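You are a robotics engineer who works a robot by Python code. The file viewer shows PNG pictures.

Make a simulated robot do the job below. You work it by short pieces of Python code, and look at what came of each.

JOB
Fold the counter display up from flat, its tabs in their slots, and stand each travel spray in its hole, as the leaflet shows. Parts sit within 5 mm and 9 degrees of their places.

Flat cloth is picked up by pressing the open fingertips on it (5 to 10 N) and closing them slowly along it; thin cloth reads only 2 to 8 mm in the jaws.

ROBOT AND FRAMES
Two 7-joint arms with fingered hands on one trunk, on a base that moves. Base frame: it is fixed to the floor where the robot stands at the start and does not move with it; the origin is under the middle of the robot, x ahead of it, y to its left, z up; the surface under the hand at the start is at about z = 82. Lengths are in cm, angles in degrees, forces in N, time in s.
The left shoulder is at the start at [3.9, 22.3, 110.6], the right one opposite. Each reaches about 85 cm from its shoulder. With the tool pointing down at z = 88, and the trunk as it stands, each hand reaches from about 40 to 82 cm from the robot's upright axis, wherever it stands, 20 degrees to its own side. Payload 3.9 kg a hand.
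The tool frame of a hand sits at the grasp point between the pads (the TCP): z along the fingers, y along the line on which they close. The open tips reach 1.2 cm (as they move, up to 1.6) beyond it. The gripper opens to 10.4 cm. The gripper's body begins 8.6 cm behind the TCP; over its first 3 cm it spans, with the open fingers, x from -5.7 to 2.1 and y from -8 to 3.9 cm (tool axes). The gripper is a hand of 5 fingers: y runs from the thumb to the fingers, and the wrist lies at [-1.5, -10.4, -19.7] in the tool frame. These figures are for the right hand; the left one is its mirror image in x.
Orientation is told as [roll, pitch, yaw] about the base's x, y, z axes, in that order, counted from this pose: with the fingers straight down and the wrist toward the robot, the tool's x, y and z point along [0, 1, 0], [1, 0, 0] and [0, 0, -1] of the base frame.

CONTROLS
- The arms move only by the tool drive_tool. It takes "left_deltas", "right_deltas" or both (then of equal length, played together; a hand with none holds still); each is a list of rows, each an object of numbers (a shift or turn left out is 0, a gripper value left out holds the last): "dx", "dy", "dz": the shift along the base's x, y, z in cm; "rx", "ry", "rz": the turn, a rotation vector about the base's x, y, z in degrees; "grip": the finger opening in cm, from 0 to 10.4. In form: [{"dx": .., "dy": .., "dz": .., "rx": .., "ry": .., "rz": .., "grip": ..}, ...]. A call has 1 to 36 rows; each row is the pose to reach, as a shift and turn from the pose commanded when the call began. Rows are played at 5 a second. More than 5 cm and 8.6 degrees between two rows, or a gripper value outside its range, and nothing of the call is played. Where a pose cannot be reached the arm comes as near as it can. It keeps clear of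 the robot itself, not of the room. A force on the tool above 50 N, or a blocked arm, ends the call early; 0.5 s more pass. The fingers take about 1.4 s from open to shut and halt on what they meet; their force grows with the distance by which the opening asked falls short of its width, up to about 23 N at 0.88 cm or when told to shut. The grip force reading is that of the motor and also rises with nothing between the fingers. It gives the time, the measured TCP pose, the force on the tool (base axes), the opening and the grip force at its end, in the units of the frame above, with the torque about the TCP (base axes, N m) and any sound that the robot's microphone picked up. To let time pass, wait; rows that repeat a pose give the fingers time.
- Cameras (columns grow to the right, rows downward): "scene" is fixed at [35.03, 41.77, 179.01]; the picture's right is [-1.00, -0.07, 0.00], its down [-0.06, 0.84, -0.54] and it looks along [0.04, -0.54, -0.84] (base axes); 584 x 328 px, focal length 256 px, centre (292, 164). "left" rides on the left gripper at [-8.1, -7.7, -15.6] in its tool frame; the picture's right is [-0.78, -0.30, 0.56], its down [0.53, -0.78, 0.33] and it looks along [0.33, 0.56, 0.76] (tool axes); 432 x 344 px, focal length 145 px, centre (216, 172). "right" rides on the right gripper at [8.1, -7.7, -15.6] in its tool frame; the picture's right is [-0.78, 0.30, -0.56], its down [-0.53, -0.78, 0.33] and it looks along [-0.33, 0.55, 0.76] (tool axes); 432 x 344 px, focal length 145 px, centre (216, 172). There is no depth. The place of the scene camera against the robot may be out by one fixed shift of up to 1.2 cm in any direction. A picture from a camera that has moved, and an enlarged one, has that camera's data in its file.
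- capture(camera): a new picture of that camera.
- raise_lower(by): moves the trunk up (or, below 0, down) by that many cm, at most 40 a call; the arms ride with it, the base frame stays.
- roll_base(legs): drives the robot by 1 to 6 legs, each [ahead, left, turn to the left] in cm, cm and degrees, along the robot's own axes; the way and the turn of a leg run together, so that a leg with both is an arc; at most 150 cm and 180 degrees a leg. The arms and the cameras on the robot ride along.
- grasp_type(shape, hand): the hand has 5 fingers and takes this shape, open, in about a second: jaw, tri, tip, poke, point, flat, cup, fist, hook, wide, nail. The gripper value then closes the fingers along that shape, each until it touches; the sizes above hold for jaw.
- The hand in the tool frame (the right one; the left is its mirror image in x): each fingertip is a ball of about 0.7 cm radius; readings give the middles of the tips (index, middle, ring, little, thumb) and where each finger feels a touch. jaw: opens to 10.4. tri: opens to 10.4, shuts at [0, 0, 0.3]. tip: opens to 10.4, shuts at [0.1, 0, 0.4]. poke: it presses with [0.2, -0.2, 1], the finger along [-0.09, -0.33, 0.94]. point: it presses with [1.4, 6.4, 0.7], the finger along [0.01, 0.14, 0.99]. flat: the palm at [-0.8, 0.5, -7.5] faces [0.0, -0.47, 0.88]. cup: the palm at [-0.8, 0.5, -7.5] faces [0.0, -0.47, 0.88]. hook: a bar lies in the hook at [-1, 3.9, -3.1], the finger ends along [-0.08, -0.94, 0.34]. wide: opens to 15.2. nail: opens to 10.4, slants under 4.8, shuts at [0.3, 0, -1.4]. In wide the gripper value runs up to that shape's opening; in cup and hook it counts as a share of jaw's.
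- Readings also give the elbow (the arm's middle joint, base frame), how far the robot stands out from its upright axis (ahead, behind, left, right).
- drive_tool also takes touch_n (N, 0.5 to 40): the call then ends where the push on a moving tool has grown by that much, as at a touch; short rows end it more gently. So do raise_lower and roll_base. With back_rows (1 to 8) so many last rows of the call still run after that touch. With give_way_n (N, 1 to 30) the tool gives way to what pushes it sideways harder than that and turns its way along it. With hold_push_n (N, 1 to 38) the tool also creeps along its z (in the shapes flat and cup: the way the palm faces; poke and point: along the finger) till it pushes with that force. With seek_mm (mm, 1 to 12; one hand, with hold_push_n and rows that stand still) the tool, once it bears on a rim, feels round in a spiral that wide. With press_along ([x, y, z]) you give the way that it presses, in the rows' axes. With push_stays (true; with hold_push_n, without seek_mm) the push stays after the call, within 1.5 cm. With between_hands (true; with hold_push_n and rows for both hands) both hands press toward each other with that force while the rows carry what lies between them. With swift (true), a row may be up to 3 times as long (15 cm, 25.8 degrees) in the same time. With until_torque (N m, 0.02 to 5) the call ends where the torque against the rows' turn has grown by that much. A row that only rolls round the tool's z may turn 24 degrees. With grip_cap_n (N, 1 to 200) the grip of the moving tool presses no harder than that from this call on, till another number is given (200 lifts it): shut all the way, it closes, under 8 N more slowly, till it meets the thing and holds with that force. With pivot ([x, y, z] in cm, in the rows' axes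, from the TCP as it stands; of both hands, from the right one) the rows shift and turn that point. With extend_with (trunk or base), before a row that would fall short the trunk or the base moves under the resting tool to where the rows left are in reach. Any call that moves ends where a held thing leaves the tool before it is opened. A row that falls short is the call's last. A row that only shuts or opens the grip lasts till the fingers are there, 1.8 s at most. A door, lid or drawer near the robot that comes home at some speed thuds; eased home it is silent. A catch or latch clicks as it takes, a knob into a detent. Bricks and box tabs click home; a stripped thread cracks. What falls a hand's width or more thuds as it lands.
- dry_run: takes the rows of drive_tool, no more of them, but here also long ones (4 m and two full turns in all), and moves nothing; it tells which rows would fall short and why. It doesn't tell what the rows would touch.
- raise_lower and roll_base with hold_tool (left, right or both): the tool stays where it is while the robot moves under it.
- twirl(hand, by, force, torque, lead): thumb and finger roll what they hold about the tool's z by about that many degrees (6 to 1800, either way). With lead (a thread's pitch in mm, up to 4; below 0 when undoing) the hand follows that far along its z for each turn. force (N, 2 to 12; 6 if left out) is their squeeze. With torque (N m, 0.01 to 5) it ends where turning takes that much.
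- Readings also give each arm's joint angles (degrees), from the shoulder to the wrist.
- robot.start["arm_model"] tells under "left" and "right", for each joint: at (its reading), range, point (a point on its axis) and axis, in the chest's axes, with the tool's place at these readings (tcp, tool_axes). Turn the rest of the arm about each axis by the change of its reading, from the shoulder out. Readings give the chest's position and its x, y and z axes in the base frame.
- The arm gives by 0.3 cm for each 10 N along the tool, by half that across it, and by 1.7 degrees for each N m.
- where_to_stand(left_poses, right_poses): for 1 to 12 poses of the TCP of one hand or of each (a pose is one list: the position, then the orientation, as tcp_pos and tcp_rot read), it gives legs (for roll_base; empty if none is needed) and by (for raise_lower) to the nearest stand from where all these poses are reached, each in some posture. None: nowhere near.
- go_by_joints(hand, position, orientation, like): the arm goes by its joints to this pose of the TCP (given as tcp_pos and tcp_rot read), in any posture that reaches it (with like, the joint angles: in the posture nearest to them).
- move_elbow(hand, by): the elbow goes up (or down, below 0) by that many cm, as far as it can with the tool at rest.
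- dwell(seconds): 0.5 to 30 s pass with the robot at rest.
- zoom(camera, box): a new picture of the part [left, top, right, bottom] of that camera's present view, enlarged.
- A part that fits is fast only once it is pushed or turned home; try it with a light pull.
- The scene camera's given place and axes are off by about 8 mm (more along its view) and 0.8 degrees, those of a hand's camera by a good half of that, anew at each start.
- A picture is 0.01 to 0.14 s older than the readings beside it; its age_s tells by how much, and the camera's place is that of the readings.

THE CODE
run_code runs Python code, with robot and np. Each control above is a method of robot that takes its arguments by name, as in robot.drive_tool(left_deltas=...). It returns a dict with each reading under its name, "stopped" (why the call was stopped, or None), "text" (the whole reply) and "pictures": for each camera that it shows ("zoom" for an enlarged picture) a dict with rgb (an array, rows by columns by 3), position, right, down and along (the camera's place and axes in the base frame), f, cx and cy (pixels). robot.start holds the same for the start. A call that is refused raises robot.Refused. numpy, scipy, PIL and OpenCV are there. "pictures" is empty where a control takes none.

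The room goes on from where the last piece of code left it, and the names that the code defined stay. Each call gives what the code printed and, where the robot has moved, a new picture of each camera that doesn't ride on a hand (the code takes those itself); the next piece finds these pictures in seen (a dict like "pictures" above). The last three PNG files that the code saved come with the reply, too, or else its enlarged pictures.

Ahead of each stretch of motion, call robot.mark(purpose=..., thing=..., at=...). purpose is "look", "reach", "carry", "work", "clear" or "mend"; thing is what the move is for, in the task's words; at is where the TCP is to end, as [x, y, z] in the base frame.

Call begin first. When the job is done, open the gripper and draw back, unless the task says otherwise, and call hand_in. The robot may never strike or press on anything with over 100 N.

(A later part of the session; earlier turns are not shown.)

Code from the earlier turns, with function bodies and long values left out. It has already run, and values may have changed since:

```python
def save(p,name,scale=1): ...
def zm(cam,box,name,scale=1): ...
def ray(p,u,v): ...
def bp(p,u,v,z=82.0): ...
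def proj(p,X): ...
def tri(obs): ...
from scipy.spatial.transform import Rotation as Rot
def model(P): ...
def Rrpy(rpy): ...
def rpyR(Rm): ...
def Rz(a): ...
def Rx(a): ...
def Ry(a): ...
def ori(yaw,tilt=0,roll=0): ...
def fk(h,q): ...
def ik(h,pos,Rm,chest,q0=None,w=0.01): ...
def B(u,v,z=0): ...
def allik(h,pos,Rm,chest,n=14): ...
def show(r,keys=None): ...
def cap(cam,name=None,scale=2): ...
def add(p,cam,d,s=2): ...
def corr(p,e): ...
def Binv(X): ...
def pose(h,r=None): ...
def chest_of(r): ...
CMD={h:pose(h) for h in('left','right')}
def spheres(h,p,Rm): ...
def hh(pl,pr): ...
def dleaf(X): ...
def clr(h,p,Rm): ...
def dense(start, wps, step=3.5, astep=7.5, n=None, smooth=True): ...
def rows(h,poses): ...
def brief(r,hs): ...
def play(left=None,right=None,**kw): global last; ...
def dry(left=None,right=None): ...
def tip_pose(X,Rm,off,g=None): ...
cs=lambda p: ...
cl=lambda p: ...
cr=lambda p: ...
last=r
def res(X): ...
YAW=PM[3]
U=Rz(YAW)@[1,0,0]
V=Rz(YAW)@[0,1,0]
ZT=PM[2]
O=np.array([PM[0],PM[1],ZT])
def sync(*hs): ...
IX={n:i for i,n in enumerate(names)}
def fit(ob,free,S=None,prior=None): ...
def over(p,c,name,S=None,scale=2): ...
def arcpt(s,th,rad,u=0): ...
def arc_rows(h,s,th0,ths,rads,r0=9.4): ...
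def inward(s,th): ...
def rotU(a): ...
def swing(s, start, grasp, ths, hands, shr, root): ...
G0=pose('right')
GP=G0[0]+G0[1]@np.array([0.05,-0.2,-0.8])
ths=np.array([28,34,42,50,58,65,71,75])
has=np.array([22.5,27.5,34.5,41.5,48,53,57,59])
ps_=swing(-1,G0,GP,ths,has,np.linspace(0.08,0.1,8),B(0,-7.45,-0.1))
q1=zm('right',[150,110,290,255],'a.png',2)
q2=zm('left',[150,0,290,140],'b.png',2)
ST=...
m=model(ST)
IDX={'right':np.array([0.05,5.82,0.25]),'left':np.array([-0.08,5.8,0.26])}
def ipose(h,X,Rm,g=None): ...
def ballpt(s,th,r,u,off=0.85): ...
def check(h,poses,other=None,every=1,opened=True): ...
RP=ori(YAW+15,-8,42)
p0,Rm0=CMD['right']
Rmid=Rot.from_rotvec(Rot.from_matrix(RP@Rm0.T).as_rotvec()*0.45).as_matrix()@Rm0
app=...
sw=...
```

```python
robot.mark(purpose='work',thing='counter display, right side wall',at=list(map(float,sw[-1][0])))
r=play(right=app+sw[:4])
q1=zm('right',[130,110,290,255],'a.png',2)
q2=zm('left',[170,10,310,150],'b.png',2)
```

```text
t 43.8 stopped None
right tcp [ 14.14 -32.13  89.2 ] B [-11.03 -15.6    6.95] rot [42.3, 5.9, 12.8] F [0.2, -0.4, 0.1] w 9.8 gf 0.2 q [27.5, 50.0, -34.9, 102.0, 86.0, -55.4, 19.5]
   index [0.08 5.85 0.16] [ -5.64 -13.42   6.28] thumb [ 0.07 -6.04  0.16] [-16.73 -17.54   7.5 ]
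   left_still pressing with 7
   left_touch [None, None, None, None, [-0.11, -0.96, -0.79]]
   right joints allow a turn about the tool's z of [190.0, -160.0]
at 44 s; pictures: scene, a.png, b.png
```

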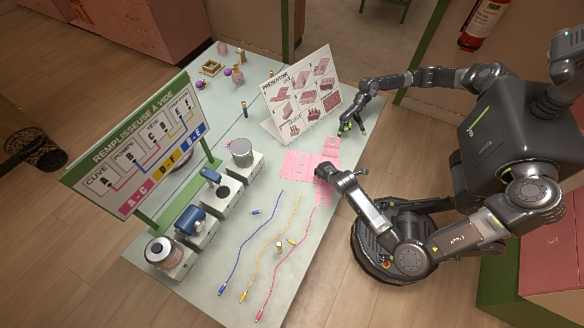

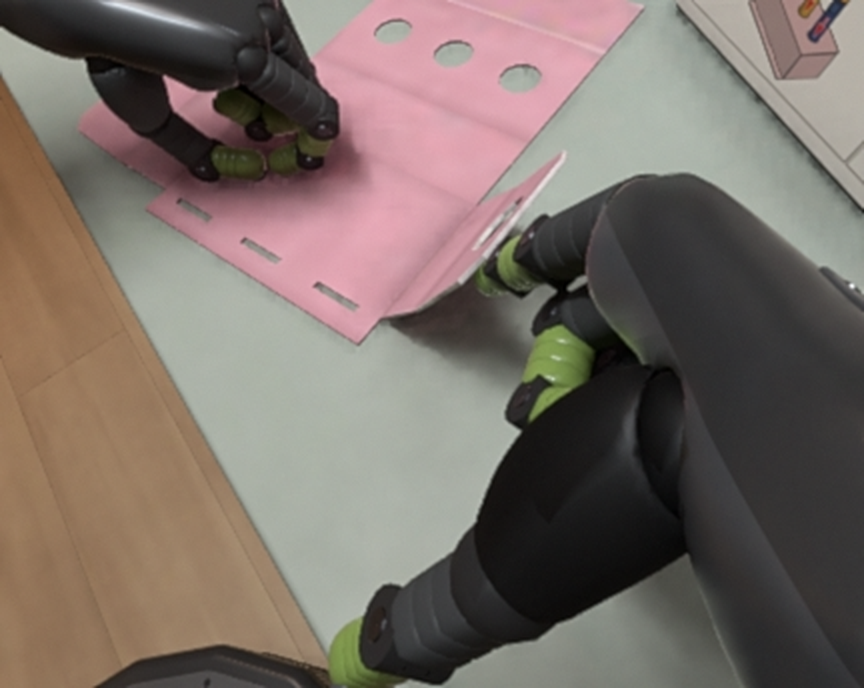

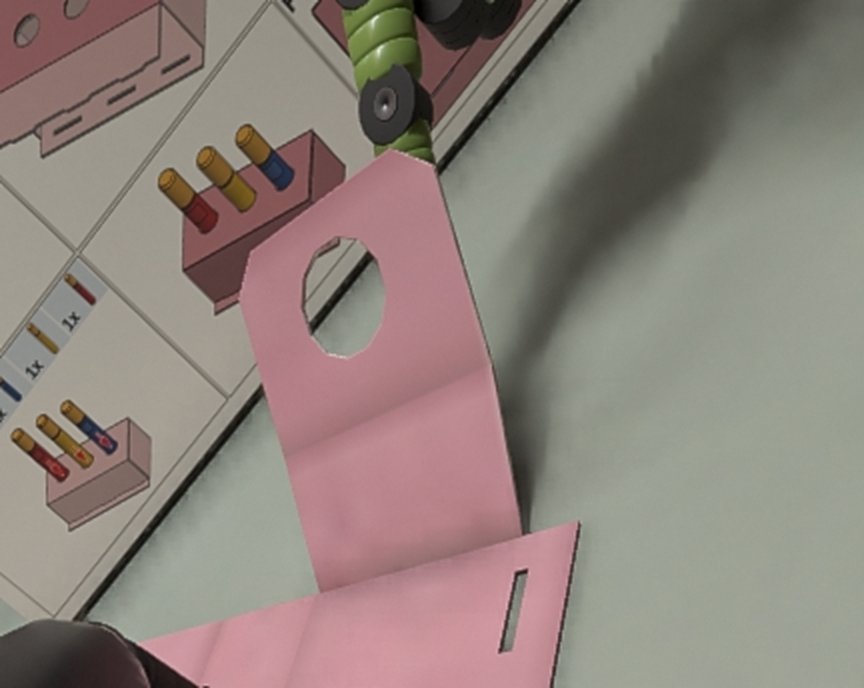

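```python
ST=fit([(q1,2,dict(FR=(360,341),FL=(146,209),Rrf=(383,318),Rrb=(477,204),Reb=(566,152),eR=(643,6)),2),(q2,1,dict(FR=(577,521),Rrf=(521,535),Rcf=(491,365),Rhf=(434,165),Ref=(391,149),Rcb=(286,457),Rrb=(320,592),Rh=(344,297),Rhb=(240,298),Reb=(250,254)),2)],['x','y','yaw','aR1','aR2'])
r=play(right=sw[4:]+[sw[-1]])
q1=zm('right',[130,110,290,255],'a.png',2)
q2=zm('left',[150,10,310,170],'b.png',2)
```

```text
{'x': 27.1, 'y': -18.32, 'yaw': -7.09, 'aR1': 48.68, 'aR2': 7.18} rms 1.37
t 45.9 stopped None
right tcp [ 15.02 -25.11  86.38] B [-11.08  -8.52   4.13] rot [30.3, 7.0, 11.1] F [-0.9, -1.1, 0.2] w 9.84 gf 0.1 q [33.1, 40.1, -45.2, 106.9, 58.8, -60.2, 37.8]
   index [0.   5.94 0.16] [-5.54 -6.57  3.27] thumb [ 0.07 -6.04  0.16] [-16.82 -10.31   4.76]
   left_still pressing with 7
   left_touch [None, None, None, None, [-0.09, -1.08, -0.83]]
   right_touch [[0.36, 6.64, 0.57], None, None, None, None]
   right joints allow a turn about the tool's z of [150.0, -180.0]
at 46 s; pictures: scene, a.png, b.png
```

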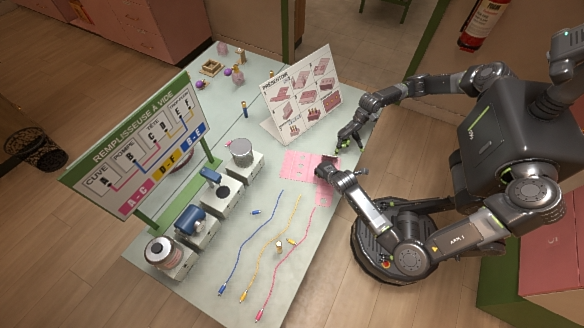

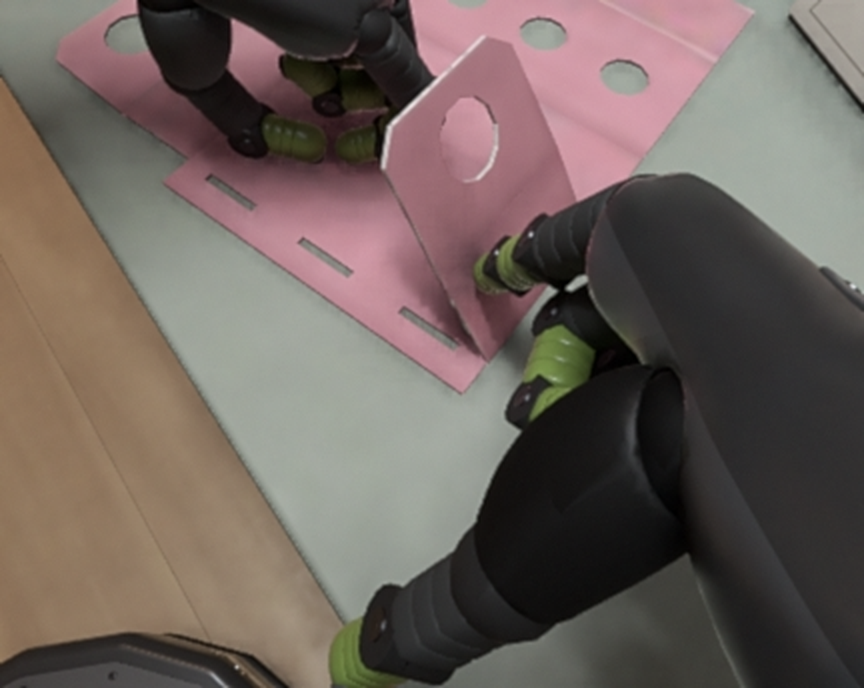

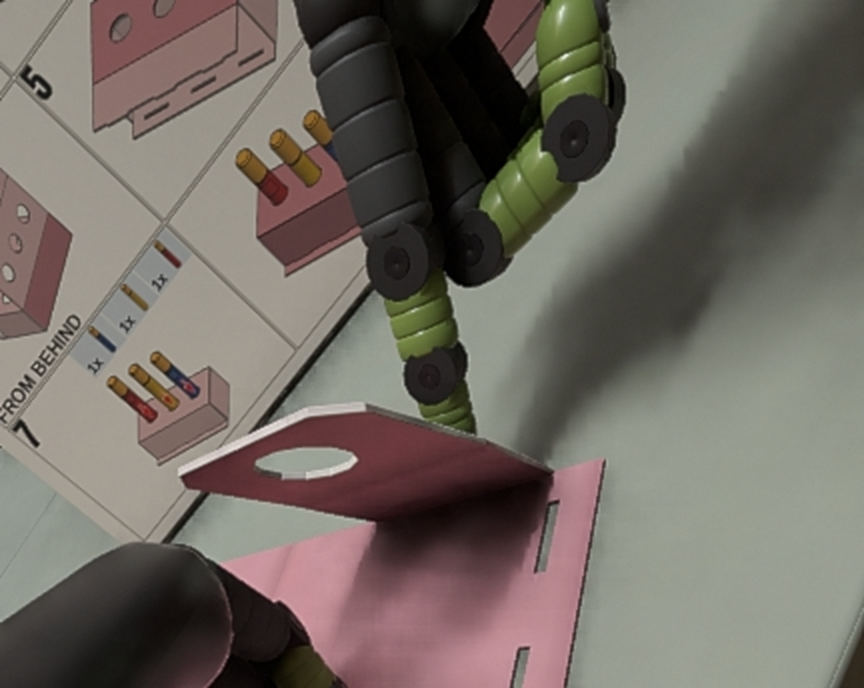

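```python
ST[IX['aR1']]=120
ST=fit([(q1,2,dict(FR=(462,391),FL=(164,181),Rhf=(381,168),Ref=(386,127),Reb=(484,35),eR=(755,10)),2),(q2,1,dict(FR=(602,459),Rrf=(551,474),Rhf=(362,412),Ref=(301,415),Reb=(181,476),Rhb=(186,488),Rrb=(380,521),Rh=(306,465)),2)],['x','y','yaw','aR1','aR2'])
sync('right'); p,Rm=CMD['right']
t=p-V*2.6+np.array([0,0,0.3])
robot.mark(purpose='clear',thing='counter display, right side wall',at=list(map(float,t)))
r=play(right=dense(CMD['right'],[(t,Rm,None)],n=3))
q1=zm('right',[130,110,290,255],'a.png',2)
q2=zm('left',[150,10,310,170],'b.png',2)
```

```text
{'x': 27.16, 'y': -18.17, 'yaw': -7.28, 'aR1': 121.08, 'aR2': 1.29} rms 1.2
t 46.8 stopped None
right tcp [ 14.76 -27.42  86.78] B [-11.04 -10.85   4.53] rot [30.3, 7.0, 11.1] F [-0.2, -0.3, 0.2] w 9.84 gf 0.1 q [32.4, 43.5, -43.5, 106.9, 62.7, -59.4, 34.8]
   index [-0.02  5.73  0.17] [-5.69 -8.97  3.68] thumb [ 0.07 -6.04  0.16] [-16.77 -12.64   5.16]
   left_still pressing with 7
   left_touch [None, None, None, None, [-0.1, -1.1, -0.83]]
   right joints allow a turn about the tool's z of [150.0, -180.0]
at 47 s; pictures: scene, a.png, b.png
```

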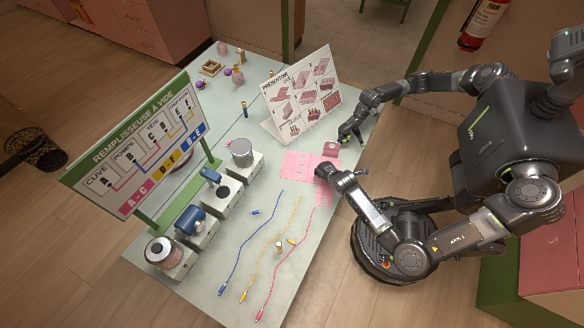

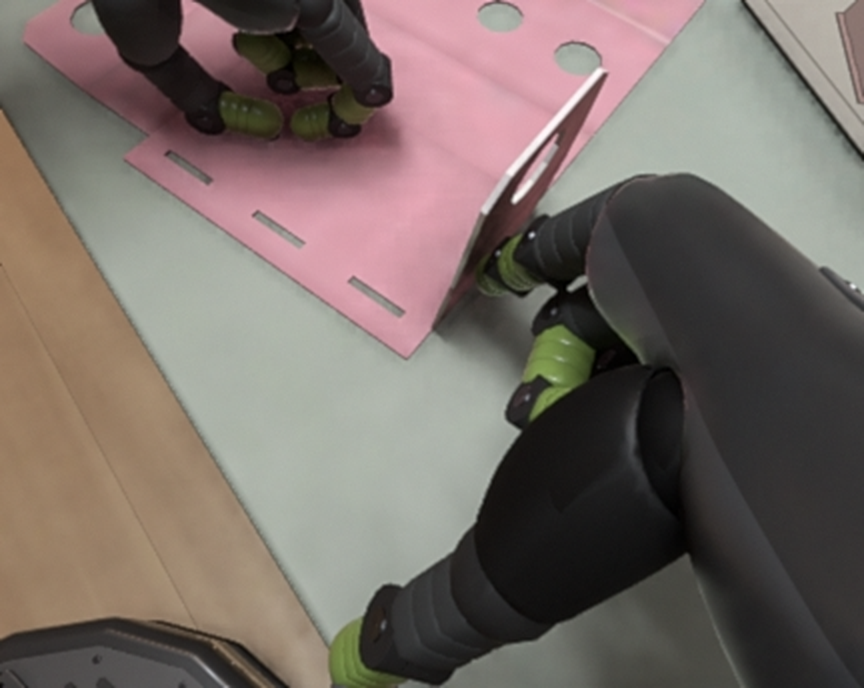

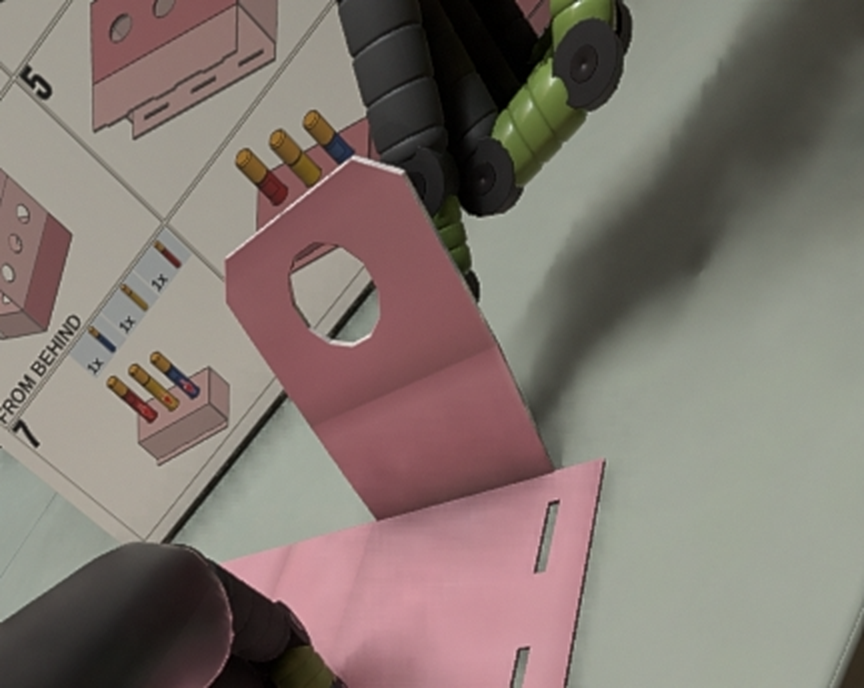

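```python
ST[IX['aR1']]=85
ST=fit([(q1,2,dict(FR=(407,357),FL=(124,157),Rhf=(480,211),Ref=(506,172),Reb=(599,68)),2),(q2,1,dict(FR=(602,459),Rrf=(552,470),Rcf=(496,346),Rhf=(401,175),Ref=(353,161),Reb=(225,263),Rhb=(226,304),Rrb=(378,519),Rcb=(314,426),Rh=(335,294)),2)],['x','y','yaw','aR1','aR2'])
m=model(ST); p,Rm=pose('right'); X=p+Rm@np.array(last['right_fingertips'][0]); n=np.cross(m['Rcf']-m['Rrf'],m['Rrb']-m['Rrf']); n/=np.linalg.norm(n); print('ball centre off the inner face',(X-m['Rrf'])@n)
```

```text
{'x': 27.21, 'y': -18.37, 'yaw': -7.75, 'aR1': 79.83, 'aR2': 5.08} rms 1.27
ball centre off the inner face -0.5958613461176072
at 47 s; pictures: none, as the robot has not moved
```

```python
sync('right'); p,Rm=CMD['right']
t=p-V*2.0+np.array([0,0,-0.3])
robot.mark(purpose='clear',thing='counter display, right side wall',at=list(map(float,t)))
r=play(right=dense(CMD['right'],[(t,Rm,None)],n=2))
q1=zm('right',[130,110,290,255],'a.png',2)
q2=zm('left',[150,10,310,170],'b.png',2)
```

```text
t 47.7 stopped None
right tcp [ 14.35 -29.74  86.45] B [-11.14 -13.2    4.2 ] rot [30.4, 6.9, 11.3] F [0.7, -0.5, -0.4] w 9.84 gf 0.2 q [31.0, 46.4, -42.2, 106.6, 65.8, -58.0, 31.6]
   index [-0.02  5.73  0.17] [ -5.8  -11.31   3.36] thumb [ 0.07 -6.04  0.16] [-16.87 -15.01   4.82]
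   left_still pressing with 7
   left_touch [None, None, None, None, [-0.08, -1.11, -0.81]]
   right joints allow a turn about the tool's z of [150.0, -180.0]
at 48 s; pictures: scene, a.png, b.png
```

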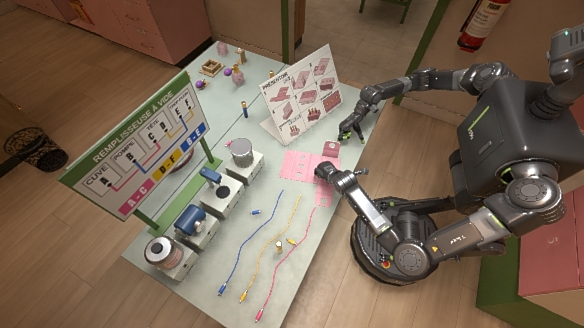

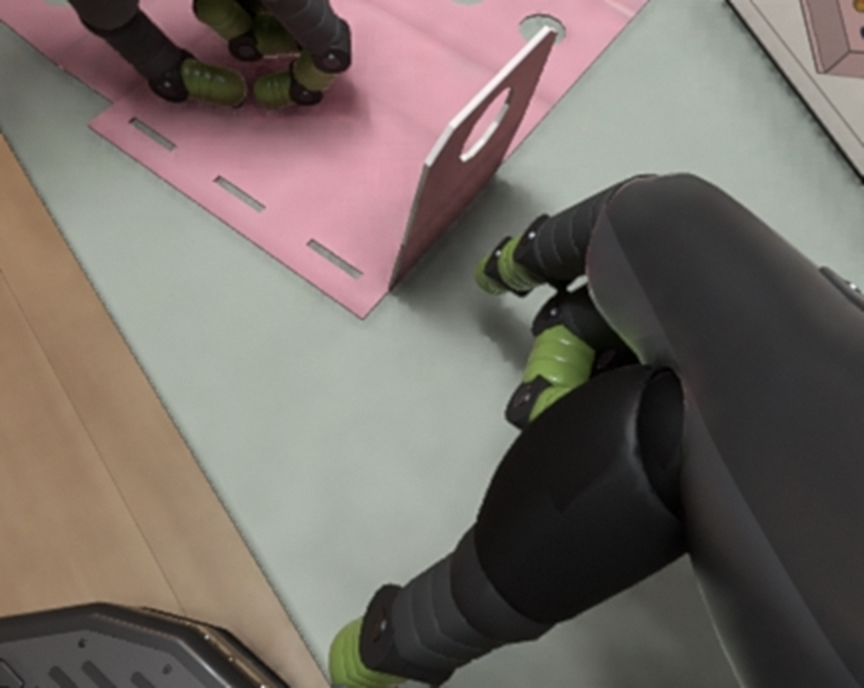

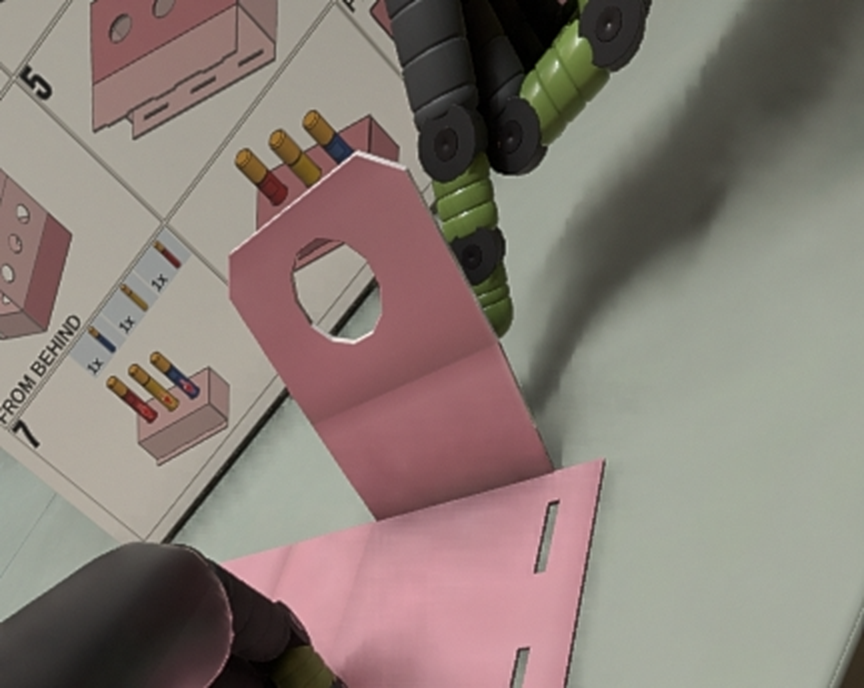

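```python
sync('right'); Rm=ori(YAW+15,-8,30)
ps_=[ipose('right',ballpt(-1,t,r_,-5.6),Rm) for t,r_ in((72,3.6),(98,3.6),(118,3.6),(130.5,3.6),(130.5,3.6))]
robot.mark(purpose='work',thing='counter display, right side wall',at=list(map(float,ps_[-1][0])))
r=play(right=ps_)
q1=zm('right',[130,110,290,255],'a.png',2)
q2=zm('left',[150,10,310,170],'b.png',2)
RH=ori(YAW+20,-6,0)
pR=dense(CMD['right'],[ipose('right',B(-6.2,-8.6,3.8),Rm),ipose('right',B(-9.0,-8.4,3.8),ori(YAW+15,-8,25)),ipose('right',B(-9.6,-4,3.0),ori(YAW+18,-7,12)),ipose('right',B(-6.6,-1.0,1.1),RH)],step=2.2)
RLw=ori(YAW-90,3); NML=(-0.25,0,-0.7)
pL=dense(pose('left'),[tip_pose(B(-3.6,6,2.2),ori(YAW-60,6),NML,2.0),tip_pose(B(-3.6,14.5,2.2),ori(YAW-85,4),NML,2.0),tip_pose(B(-3.62,16.5,0.9),RLw,NML,2.0)],n=len(pR))
print(len(pR)); check('right',pR,pL,every=2); check('left',pL,pR,every=3)
```

```text
t 49.0 stopped None
right tcp [ 15.43 -24.34  86.25] B [-10.78  -7.71   4.  ] rot [30.4, 7.0, 11.7] F [-0.4, 0.5, -0.7] w 9.2 gf 0.1 q [33.7, 38.6, -45.5, 106.0, 58.3, -60.7, 37.6]
   index [-0.02  5.73  0.17] [-5.45 -5.77  3.15] thumb [ 0.07 -6.04  0.16] [-16.5   -9.55   4.63]
   left_still pressing with 7
   left_touch [[-0.78, 0.5, -0.56], None, None, None, [-0.14, -1.13, -0.82]]
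   right_touch [[0.4, 6.43, 0.69], None, None, None, None]
   right joints allow a turn about the tool's z of [150.0, -180.0]
9
0 idx [-5.8 -6.7  3.4] thumb [-16.8 -10.5   4.8] hh 9.9 (1, 0) leaf 18.1 tab 4.2 q [ 43.  46. -59. 107.  63. -51.  43.] 0.0
2 idx [-7.8 -8.5  3.8] thumb [-18.8 -12.3   5.3] hh 14.9 (1, 0) leaf 19.1 tab 4.9 q [ 43.  51. -60. 113.  61. -52.  46.] 0.0
4 idx [-9.4 -5.8  3.3] thumb [-20.4  -9.6   4.8] hh 15.5 (1, 0) leaf 22.4 tab 5.2 q [ 49.  46. -70. 118.  46. -61.  57.] 0.0
6 idx [-8.2 -2.6  2.1] thumb [-19.2  -6.6   3.5] hh 14.3 (1, 1) leaf 23.6 tab 4.6 q [ 57.  36. -80. 114.  38. -70.  62.] 0.0
8 idx [-6.6 -1.   1.1] thumb [-17.6  -5.    2.4] hh 13.7 (1, 1) leaf 23.5 tab 3.7 q [ 60.  30. -84. 109.  34. -74.  62.] 0.0
0 idx [-0.  -1.   0.3] thumb [-6.4  8.8 -1. ] hh 9.9 (1, 0) leaf 21.9 tab 1.9 q [ 47.  28. -61.  86.  61. -48. -13.] 0.0
3 idx [-1.3  3.5  1.8] thumb [-5.5 14.4  0.8] hh 16.0 (1, 0) leaf 25.1 tab 3.5 q [ 49.  33. -58.  83.  78. -55. -36.] 0.0
6 idx [-2.8  8.2  1.7] thumb [-4.  19.9  0.9] hh 14.3 (1, 1) leaf 28.1 tab 3.5 q [ 52.  34. -57.  74.  93. -66. -61.] 0.0
8 idx [-3.5 10.7  0.2] thumb [-3.4 22.4 -0.3] hh 13.7 (1, 1) leaf 29.6 tab 2.2 q [ 54.  34. -58.  68.  97. -71. -72.] 0.0
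at 49 s; pictures: scene, a.png, b.png
```

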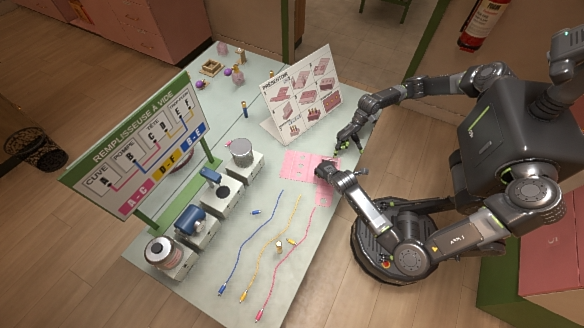

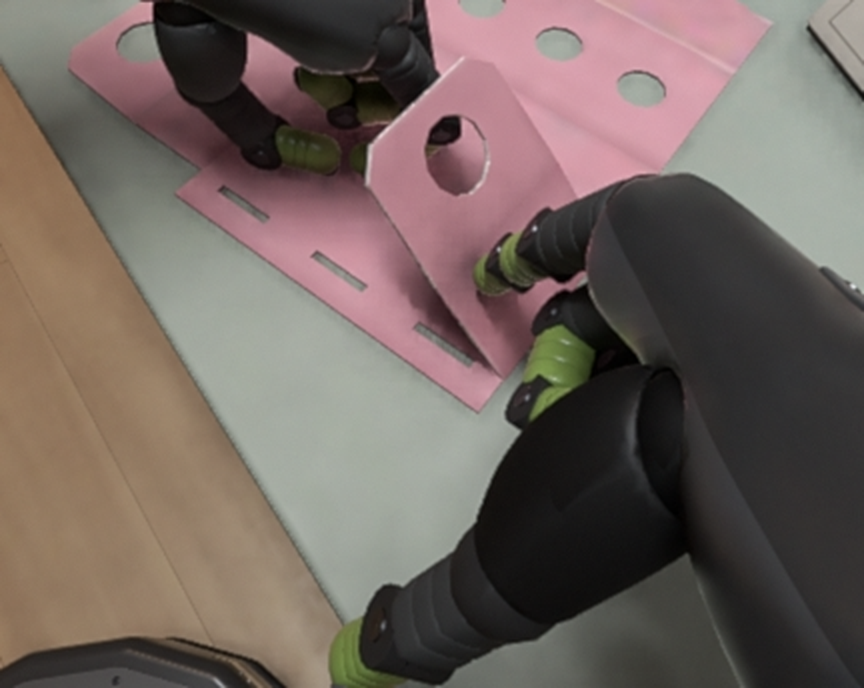

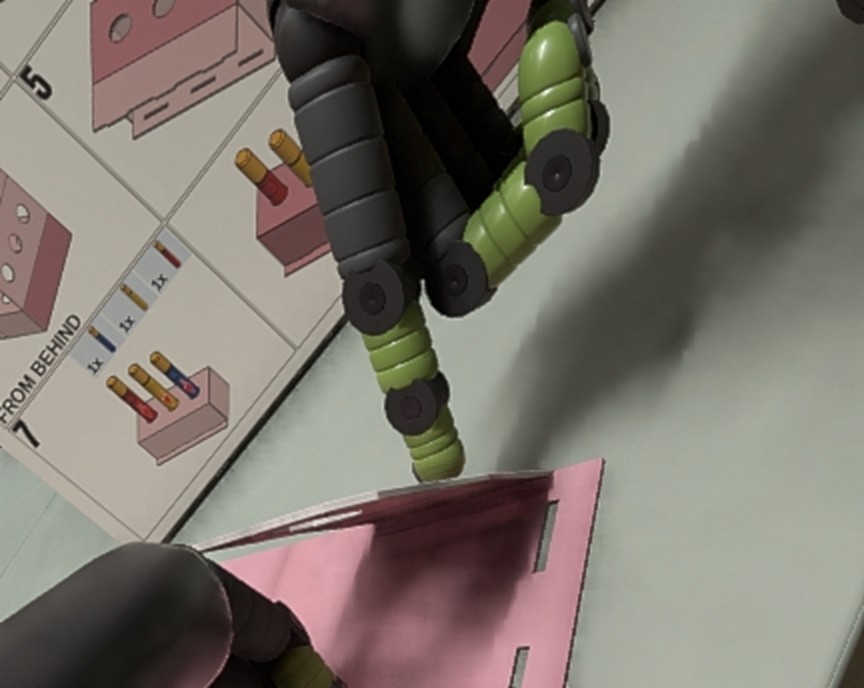

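```python
ST[IX['aR1']]=130
ST=fit([(q1,2,dict(FR=(478,410),FL=(175,193),Rhf=(365,183),Ref=(369,145),Reb=(463,57)),2),(q2,1,dict(FR=(602,459),Rrf=(551,474),Rhf=(380,498),Rrb=(380,521)),2)],['x','y','yaw','aR1','aR2'])
sync('left','right')
pR=dense(CMD['right'],[ipose('right',B(-6.2,-8.6,3.8),Rm),ipose('right',B(-9.0,-8.4,3.8),ori(YAW+15,-8,25)),ipose('right',B(-9.6,-4,3.0),ori(YAW+18,-7,12)),ipose('right',B(-6.6,-1.0,1.1),RH)],step=2.2,n=11)
pL=[(CMD['left'][0],CMD['left'][1],None)]*2+dense(pose('left'),[tip_pose(B(-3.6,6,2.2),ori(YAW-60,6),NML,2.0),tip_pose(B(-3.6,14.5,2.2),ori(YAW-85,4),NML,2.0),tip_pose(B(-3.62,16.5,0.9),RLw,NML,2.0)],n=9)
robot.mark(purpose='reach',thing='counter display, left side wall',at=list(map(float,pL[-1][0])))
r=play(left=pL,right=pR)
q1=zm('right',[100,90,290,255],'a.png',2)
q2=zm('left',[170,130,290,255],'b.png',2)
q3=zm('scene',[280,130,360,210],'c.png',2)
```

```text
{'x': 27.07, 'y': -18.09, 'yaw': -7.24, 'aR1': 128.16, 'aR2': 10.3} rms 1.29
t 52.8 stopped None
left tcp [25.85 -1.26 82.2 ] B [-3.48 16.54 -0.05] rot [0.1, -2.9, -97.7] F [-0.4, -0.6, -0.2] w 2.0 gf 0.0 q [51.6, 33.6, -55.1, 68.0, 94.4, -71.6, -72.4]
   index [-0.31  1.84 -1.35] [-3.79 14.77  1.39] thumb [-0.3  -1.81 -1.48] [-3.78 18.42  1.34]
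right tcp [ 14.67 -19.42  84.16] B [-12.18  -2.93   1.91] rot [-0.2, 6.1, 12.4] F [-1.0, 0.2, -0.2] w 9.09 gf 0.2 q [41.5, 24.3, -62.0, 109.6, 25.4, -84.0, 46.5]
   index [-0.03  5.97  0.19] [-6.61 -0.94  1.09] thumb [ 0.07 -6.04  0.16] [-17.86  -4.92   2.39]
   left joints allow a turn about the tool's z of [100.0, -190.0]
   right joints allow a turn about the tool's z of [50.0, -210.0]
at 53 s; pictures: scene, a.png, b.png, c.png
```

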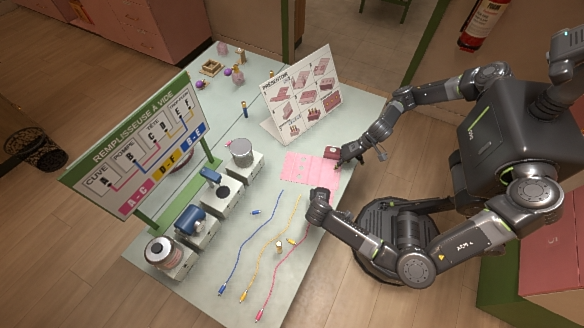

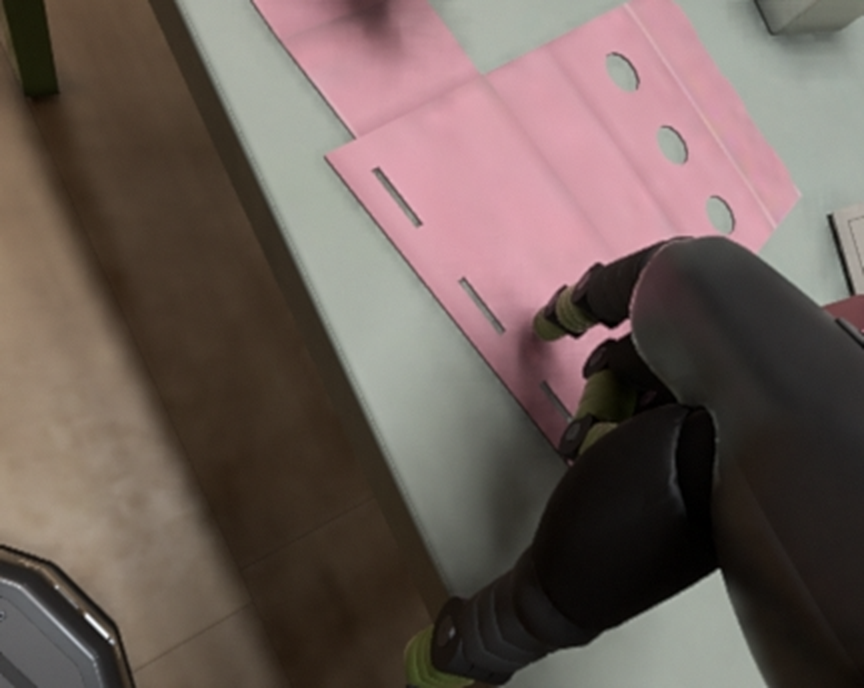

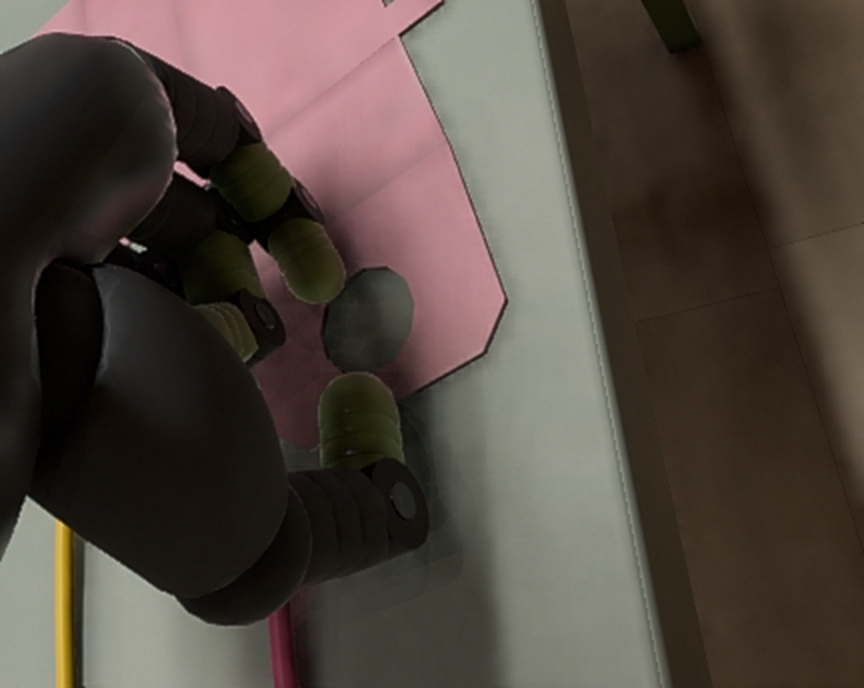

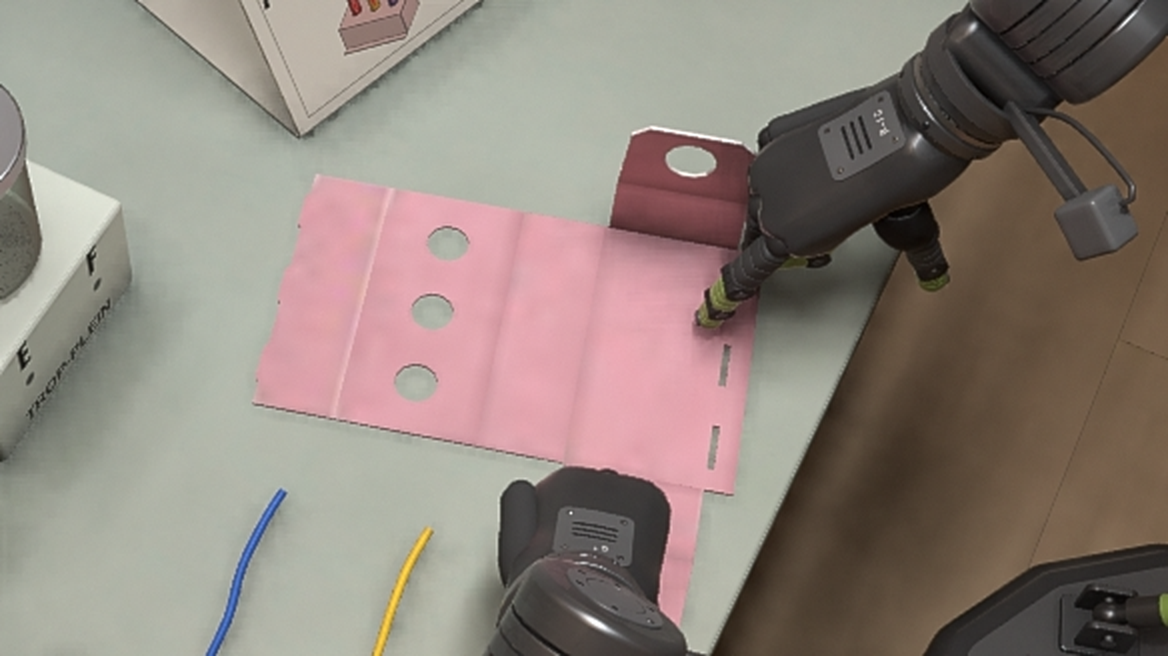

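```python
ST[IX['aR1']]=88; ST[IX['aR2']]=3
oR=(q1,2,dict(FL=(326,156),Lrf=(356,138),Lrb=(483,74),eR=(801,196),hL=(622,71),hM=(672,144),hR=(720,214),tfL=(626,3)),2)
oL=(q2,1,dict(Lrf=(400,36),FL=(442,1),Lhf=(505,299),Lef=(484,352),Lh=(368,319),Lcf=(446,138)),2)
oS=(q3,0,dict(eR=(317,174),eL=(253,403),hL=(416,382),hM=(433,311),hR=(448,243),FL=(734,493),Lrf=(703,488),Rrb=(610,226),Reb=(650,130),Rhb=(632,137),Rh=(690,160),Ref=(743,144)),2)
fit([oR],['x','y','yaw']); fit([oL],['x','y','yaw']); fit([oS],['x','y','yaw','aR1','aR2'])
ST=fit([oR,oL,oS],['x','y','yaw','aR1','aR2'])
m=model(fit([oL],['x','y','yaw'])); print(Binv((m['Lef']+m['Leb'])/2),Binv(m['Lh']),Binv(m['Lrf']))
```

```text
{'x': 26.75, 'y': -16.98, 'yaw': -7.84} rms 0.68
{'x': 26.82, 'y': -17.14, 'yaw': -8.1} rms 0.86
{'x': 26.89, 'y': -17.11, 'yaw': -7.96, 'aR1': 88.93, 'aR2': 5.09} rms 0.27
{'x': 26.87, 'y': -17.09, 'yaw': -7.85, 'aR1': 88.73, 'aR2': 5.31} rms 0.9
{'x': 26.82, 'y': -17.14, 'yaw': -8.1} rms 0.86
[-3.89 17.92  0.  ] [-3.91 15.7   0.  ] [-7.51  8.48  0.  ]
at 53 s; pictures: none, as the robot has not moved
```

```python
def setframe(x,y,yaw):
    global YAW,U,V,O
    YAW=yaw; U=Rz(YAW)@[1,0,0]; V=Rz(YAW)@[0,1,0]; O=np.array([x,y,ZT]); ST[0],ST[1],ST[3]=x,y,yaw
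setframe(26.84,-17.12,-7.98)
sync('left','right')
tR=ipose('right',B(-6.5,-1.1,0.85),RH); RLw=ori(YAW-90,3.5); tL=tip_pose(B(-3.62,16.5,0.15),RLw,(-0.3,0,-0.7),2.0)
robot.mark(purpose='reach',thing='counter display, left side wall',at=list(map(float,tL[0])))
midL=tip_pose(B(-3.62,16.45,0.6),RLw,(-0.3,0,-0.7),2.0)
r=play(right=dense(CMD['right'],[tR],n=3),left=dense(CMD['left'],[midL,tL],n=3))
robot.mark(purpose='work',thing='counter display, hold the base',at=list(map(float,tR[0]-[0,0,0.2])))
r=play(right=[CMD['right']+(None,)]*4,hold_push_n=7,press_along=[0,0,-1],push_stays=True)
robot.mark(purpose='reach',thing='counter display, left side wall',at=list(map(float,tL[0]-[0,0,0.3])))
r=play(left=[CMD['left']+(None,)]*4,hold_push_n=3,press_along=[0,0,-1])
q2=zm('left',[185,165,260,245],'b.png',2)
q1=zm('right',[90,40,190,130],'a.png',2)
```

```text
t 54.8 stopped None
left tcp [25.87 -0.24 81.32] B [-3.3  16.58 -0.93] rot [0.2, -3.4, -97.4] F [0.4, -0.4, 0.2] w 2.0 gf 0.0 q [50.8, 34.2, -54.4, 67.2, 95.2, -71.7, -74.4]
   index [-0.31  1.84 -1.35] [-3.6  14.82  0.53] thumb [-0.3  -1.81 -1.48] [-3.63 18.47  0.44]
right tcp [ 14.66 -18.67  83.92] B [-11.85  -3.23   1.67] rot [-0.2, 6.1, 12.4] F [0.4, 0.0, 0.1] w 9.09 gf 0.1 q [41.4, 23.2, -62.5, 109.1, 24.6, -84.2, 46.9]
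   index [-0.03  5.97  0.19] [-6.29 -1.19  0.85] thumb [ 0.07 -6.04  0.16] [-17.52  -5.26   2.15]
   left joints allow a turn about the tool's z of [100.0, -230.0]
   right joints allow a turn about the tool's z of [50.0, -210.0]
t 56.2 stopped None
right tcp [ 14.78 -18.69  83.58] B [-11.73  -3.23   1.33] rot [-0.1, 5.0, 12.6] F [-2.1, -1.0, 6.3] w 9.22 gf 0.0 q [40.5, 23.5, -62.7, 109.0, 23.1, -82.5, 47.0]
   index [-0.03  5.79  0.11] [-6.32 -1.23  0.72] thumb [ 0.07 -6.04  0.16] [-17.4   -5.28   1.7 ]
   left_mean force [-0.14, -0.26, -0.07]
   right_mean force [-0.8, -0.04, 3.66]
   right_still pressing with 7
   right_touch [[0.23, 6.22, 0.67], None, None, None, None]
   right joints allow a turn about the tool's z of [50.0, -210.0]
t 57.3 stopped None
left tcp [25.93 -0.28 81.28] B [-3.24 16.55 -0.97] rot [0.2, -3.4, -97.3] F [-0.9, 1.8, 4.6] w 2.0 gf 0.1 q [50.6, 34.1, -54.4, 67.0, 95.1, -71.5, -74.5]
   index [-0.31  1.84 -1.35] [-3.53 14.79  0.49] thumb [-0.31 -1.86 -1.6 ] [-3.58 18.5   0.52]
   left_mean force [0.09, 0.23, 1.34]
   left_touch [None, None, None, None, [-0.09, -1.87, -0.89]]
   right_mean force [1.73, -0.3, 7.37]
   right_still pressing with 7
   right_touch [[0.38, 5.88, 0.95], None, None, None, None]
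   left joints allow a turn about the tool's z of [100.0, -170.0]
at 58 s; pictures: scene, b.png, a.png
```

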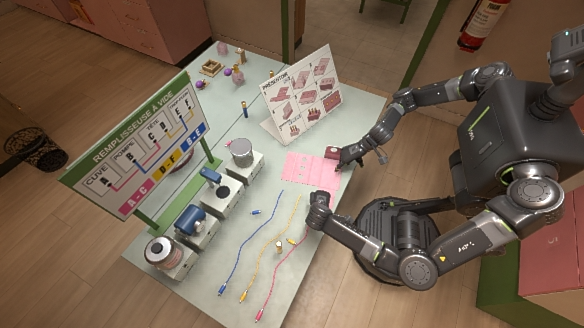

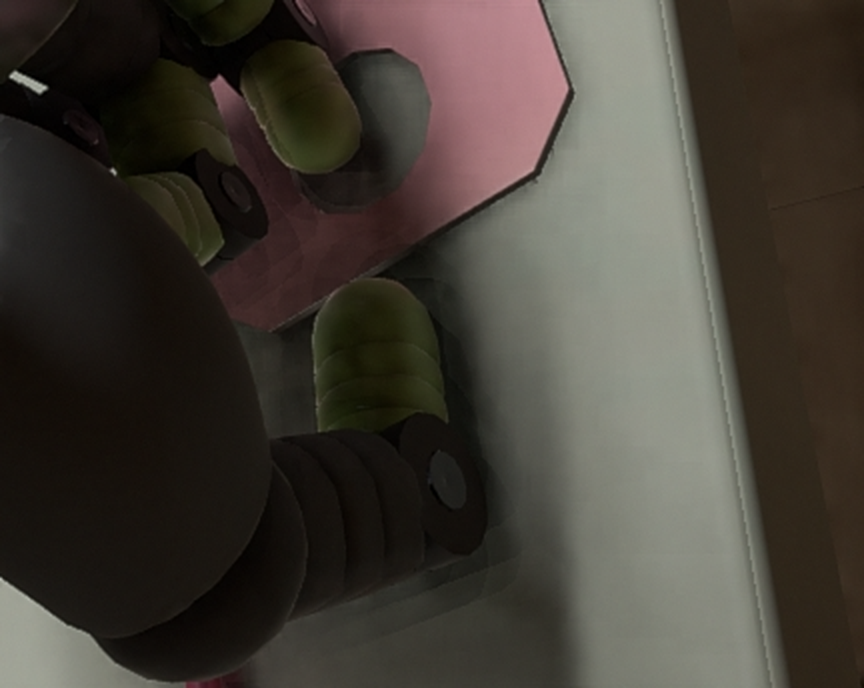

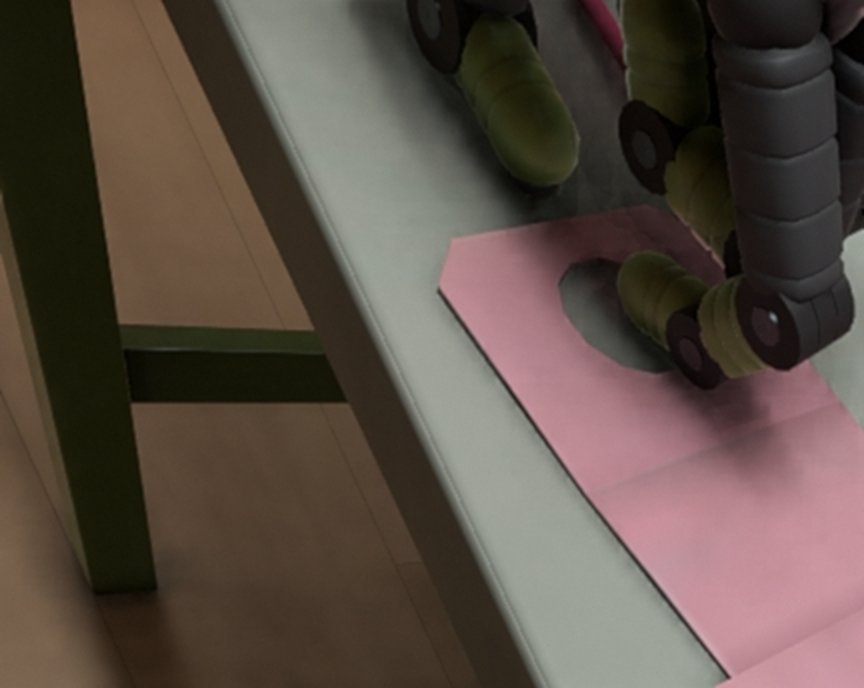

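```python
pc_=cl(q2); hf=bp(pc_,571/2,90/2,ZT); ef=bp(pc_,537/2,174/2,ZT); eb=bp(pc_,269/2,330/2,ZT); print(Binv(hf),Binv(ef),Binv(eb))
web=Binv((ef+eb)/2)-[0,0.44,0]; p,Rm=pose('left'); ft=np.array(last['left_fingertips']); mid=Binv(p+Rm@(ft[0]+ft[4])/2); print(web,mid)
d=U*(web[0]-mid[0])+V*(web[1]-mid[1]); print(d)
p,Rm=CMD['left']; t=p+d
robot.mark(purpose='work',thing='counter display, left side wall',at=list(map(float,t)))
r=play(left=[(t,Rm,0)]*6,hold_push_n=3,press_along=[0,0,-1],grip_cap_n=7)
q2=zm('left',[185,165,260,245],'b.png',2)
```

```text
[-7.14 16.06  0.  ] [-6.24 16.91  0.  ] [-1.46 16.83  0.  ]
[-3.85 16.43  0.  ] [-3.56 16.64  0.5 ]
[-0.32 -0.17 -0.  ]
t 59.4 stopped None
left tcp [25.33 -0.56 81.18] B [-3.79 16.19 -1.07] rot [-0.3, -3.5, -98.0] F [0.1, -0.9, 3.5] w 0.44 gf 7.2 q [50.6, 34.0, -54.5, 67.3, 95.2, -72.0, -74.3]
   index [-0.38  0.79 -1.29] [-4.17 15.48  0.27] thumb [-0.32 -1.29 -1.51] [-4.11 17.57  0.36]
   left_mean force [0.37, -0.03, 2.91]
   left_touch [[0.02, 0.32, -0.76], None, None, None, [0.06, -0.78, -0.79]]
   right_mean force [2.39, -0.04, 7.33]
   right_still pressing with 7
   right_touch [[0.36, 5.65, 1.02], None, None, None, None]
   left joints allow a turn about the tool's z of [100.0, -170.0]
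at 59 s; pictures: scene, b.png
```

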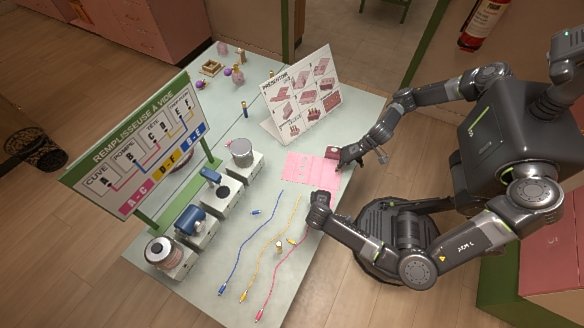

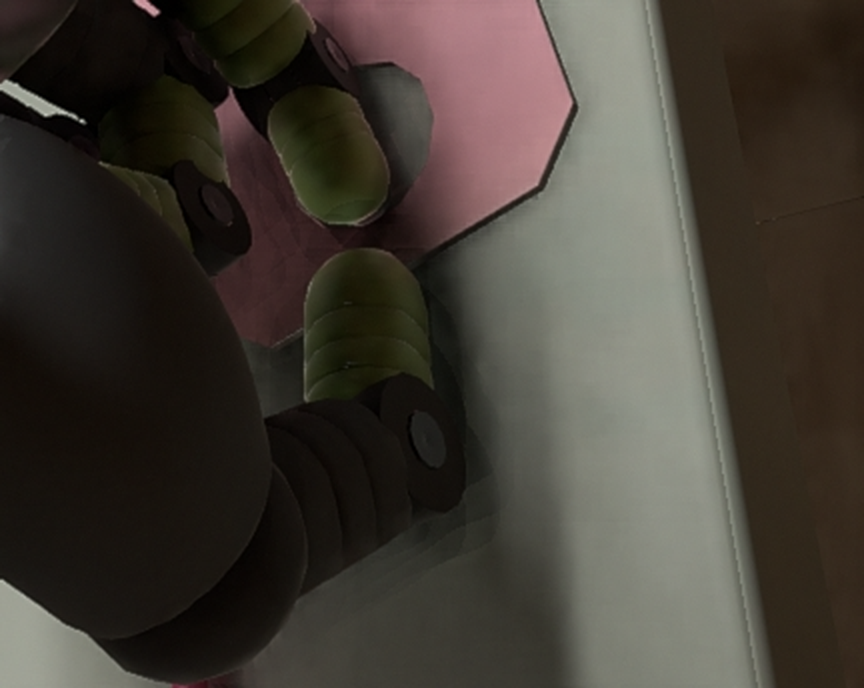

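```python
G0=pose('left'); GP=G0[0]+G0[1]@np.array([0.0,-0.23,-0.78]); print(Binv(GP)); CMD['left']=(G0[0]+np.array([0,0,-0.08]),G0[1])
ths=np.array([1.5,4.5,9,15,22,30,38,46,53,58,60]); ps_=swing(1,G0,GP,ths,ths*0.9,np.minimum(ths*0.003,0.08),B(0,7.43,-0.1))
check('left',ps_,every=5)
robot.mark(purpose='work',thing='counter display, left side wall',at=list(map(float,ps_[-1][0])))
r=play(left=ps_)
q1=zm('right',[90,10,260,190],'a.png',2)
q2=zm('left',[150,110,310,255],'b.png',2)
```

```text
[-3.79 16.47 -0.31]
0 idx [-3.9 10.4 -0.9] thumb [-3.8 22.1 -1.3] hh 13.4 (1, 1) leaf 30.3 tab 1.1 q [ 53.  35. -59.  68.  96. -70. -73.] 0.0
5 idx [-3.9 10.2  0.8] thumb [-3.8 20.9  5.6] hh 10.1 (1, 1) leaf 28.5 tab 4.3 q [ 72.  31. -83.  76.  85. -74. -47.] 0.0
10 idx [-3.9  9.1  2.2] thumb [-3.8 16.5 11.3] hh 4.8 (11, 11) leaf 25.6 tab 5.8 q [  85.   13. -102.   69.   82.  -87.  -33.] 0.0
t 62.2 stopped None
left tcp [24.96 -4.18 89.46] B [-3.66 12.55  7.21] rot [0.0, 50.7, -97.8] F [-1.0, -0.9, -3.9] w 0.37 gf 7.0 q [72.1, 13.6, -78.9, 69.4, 62.5, -100.5, -36.9]
   index [-0.38  0.79 -1.29] [-4.03 11.05  7.42] thumb [-0.13 -1.19 -1.61] [-3.79 12.06  9.15]
   left_touch [[-0.01, 0.3, -0.72], None, None, None, [0.27, -0.65, -0.8]]
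   right_still pressing with 7
   right_touch [[0.38, 5.58, 1.02], None, None, None, None]
   left joints allow a turn about the tool's z of [50.0, -80.0]
at 63 s; pictures: scene, a.png, b.png
```

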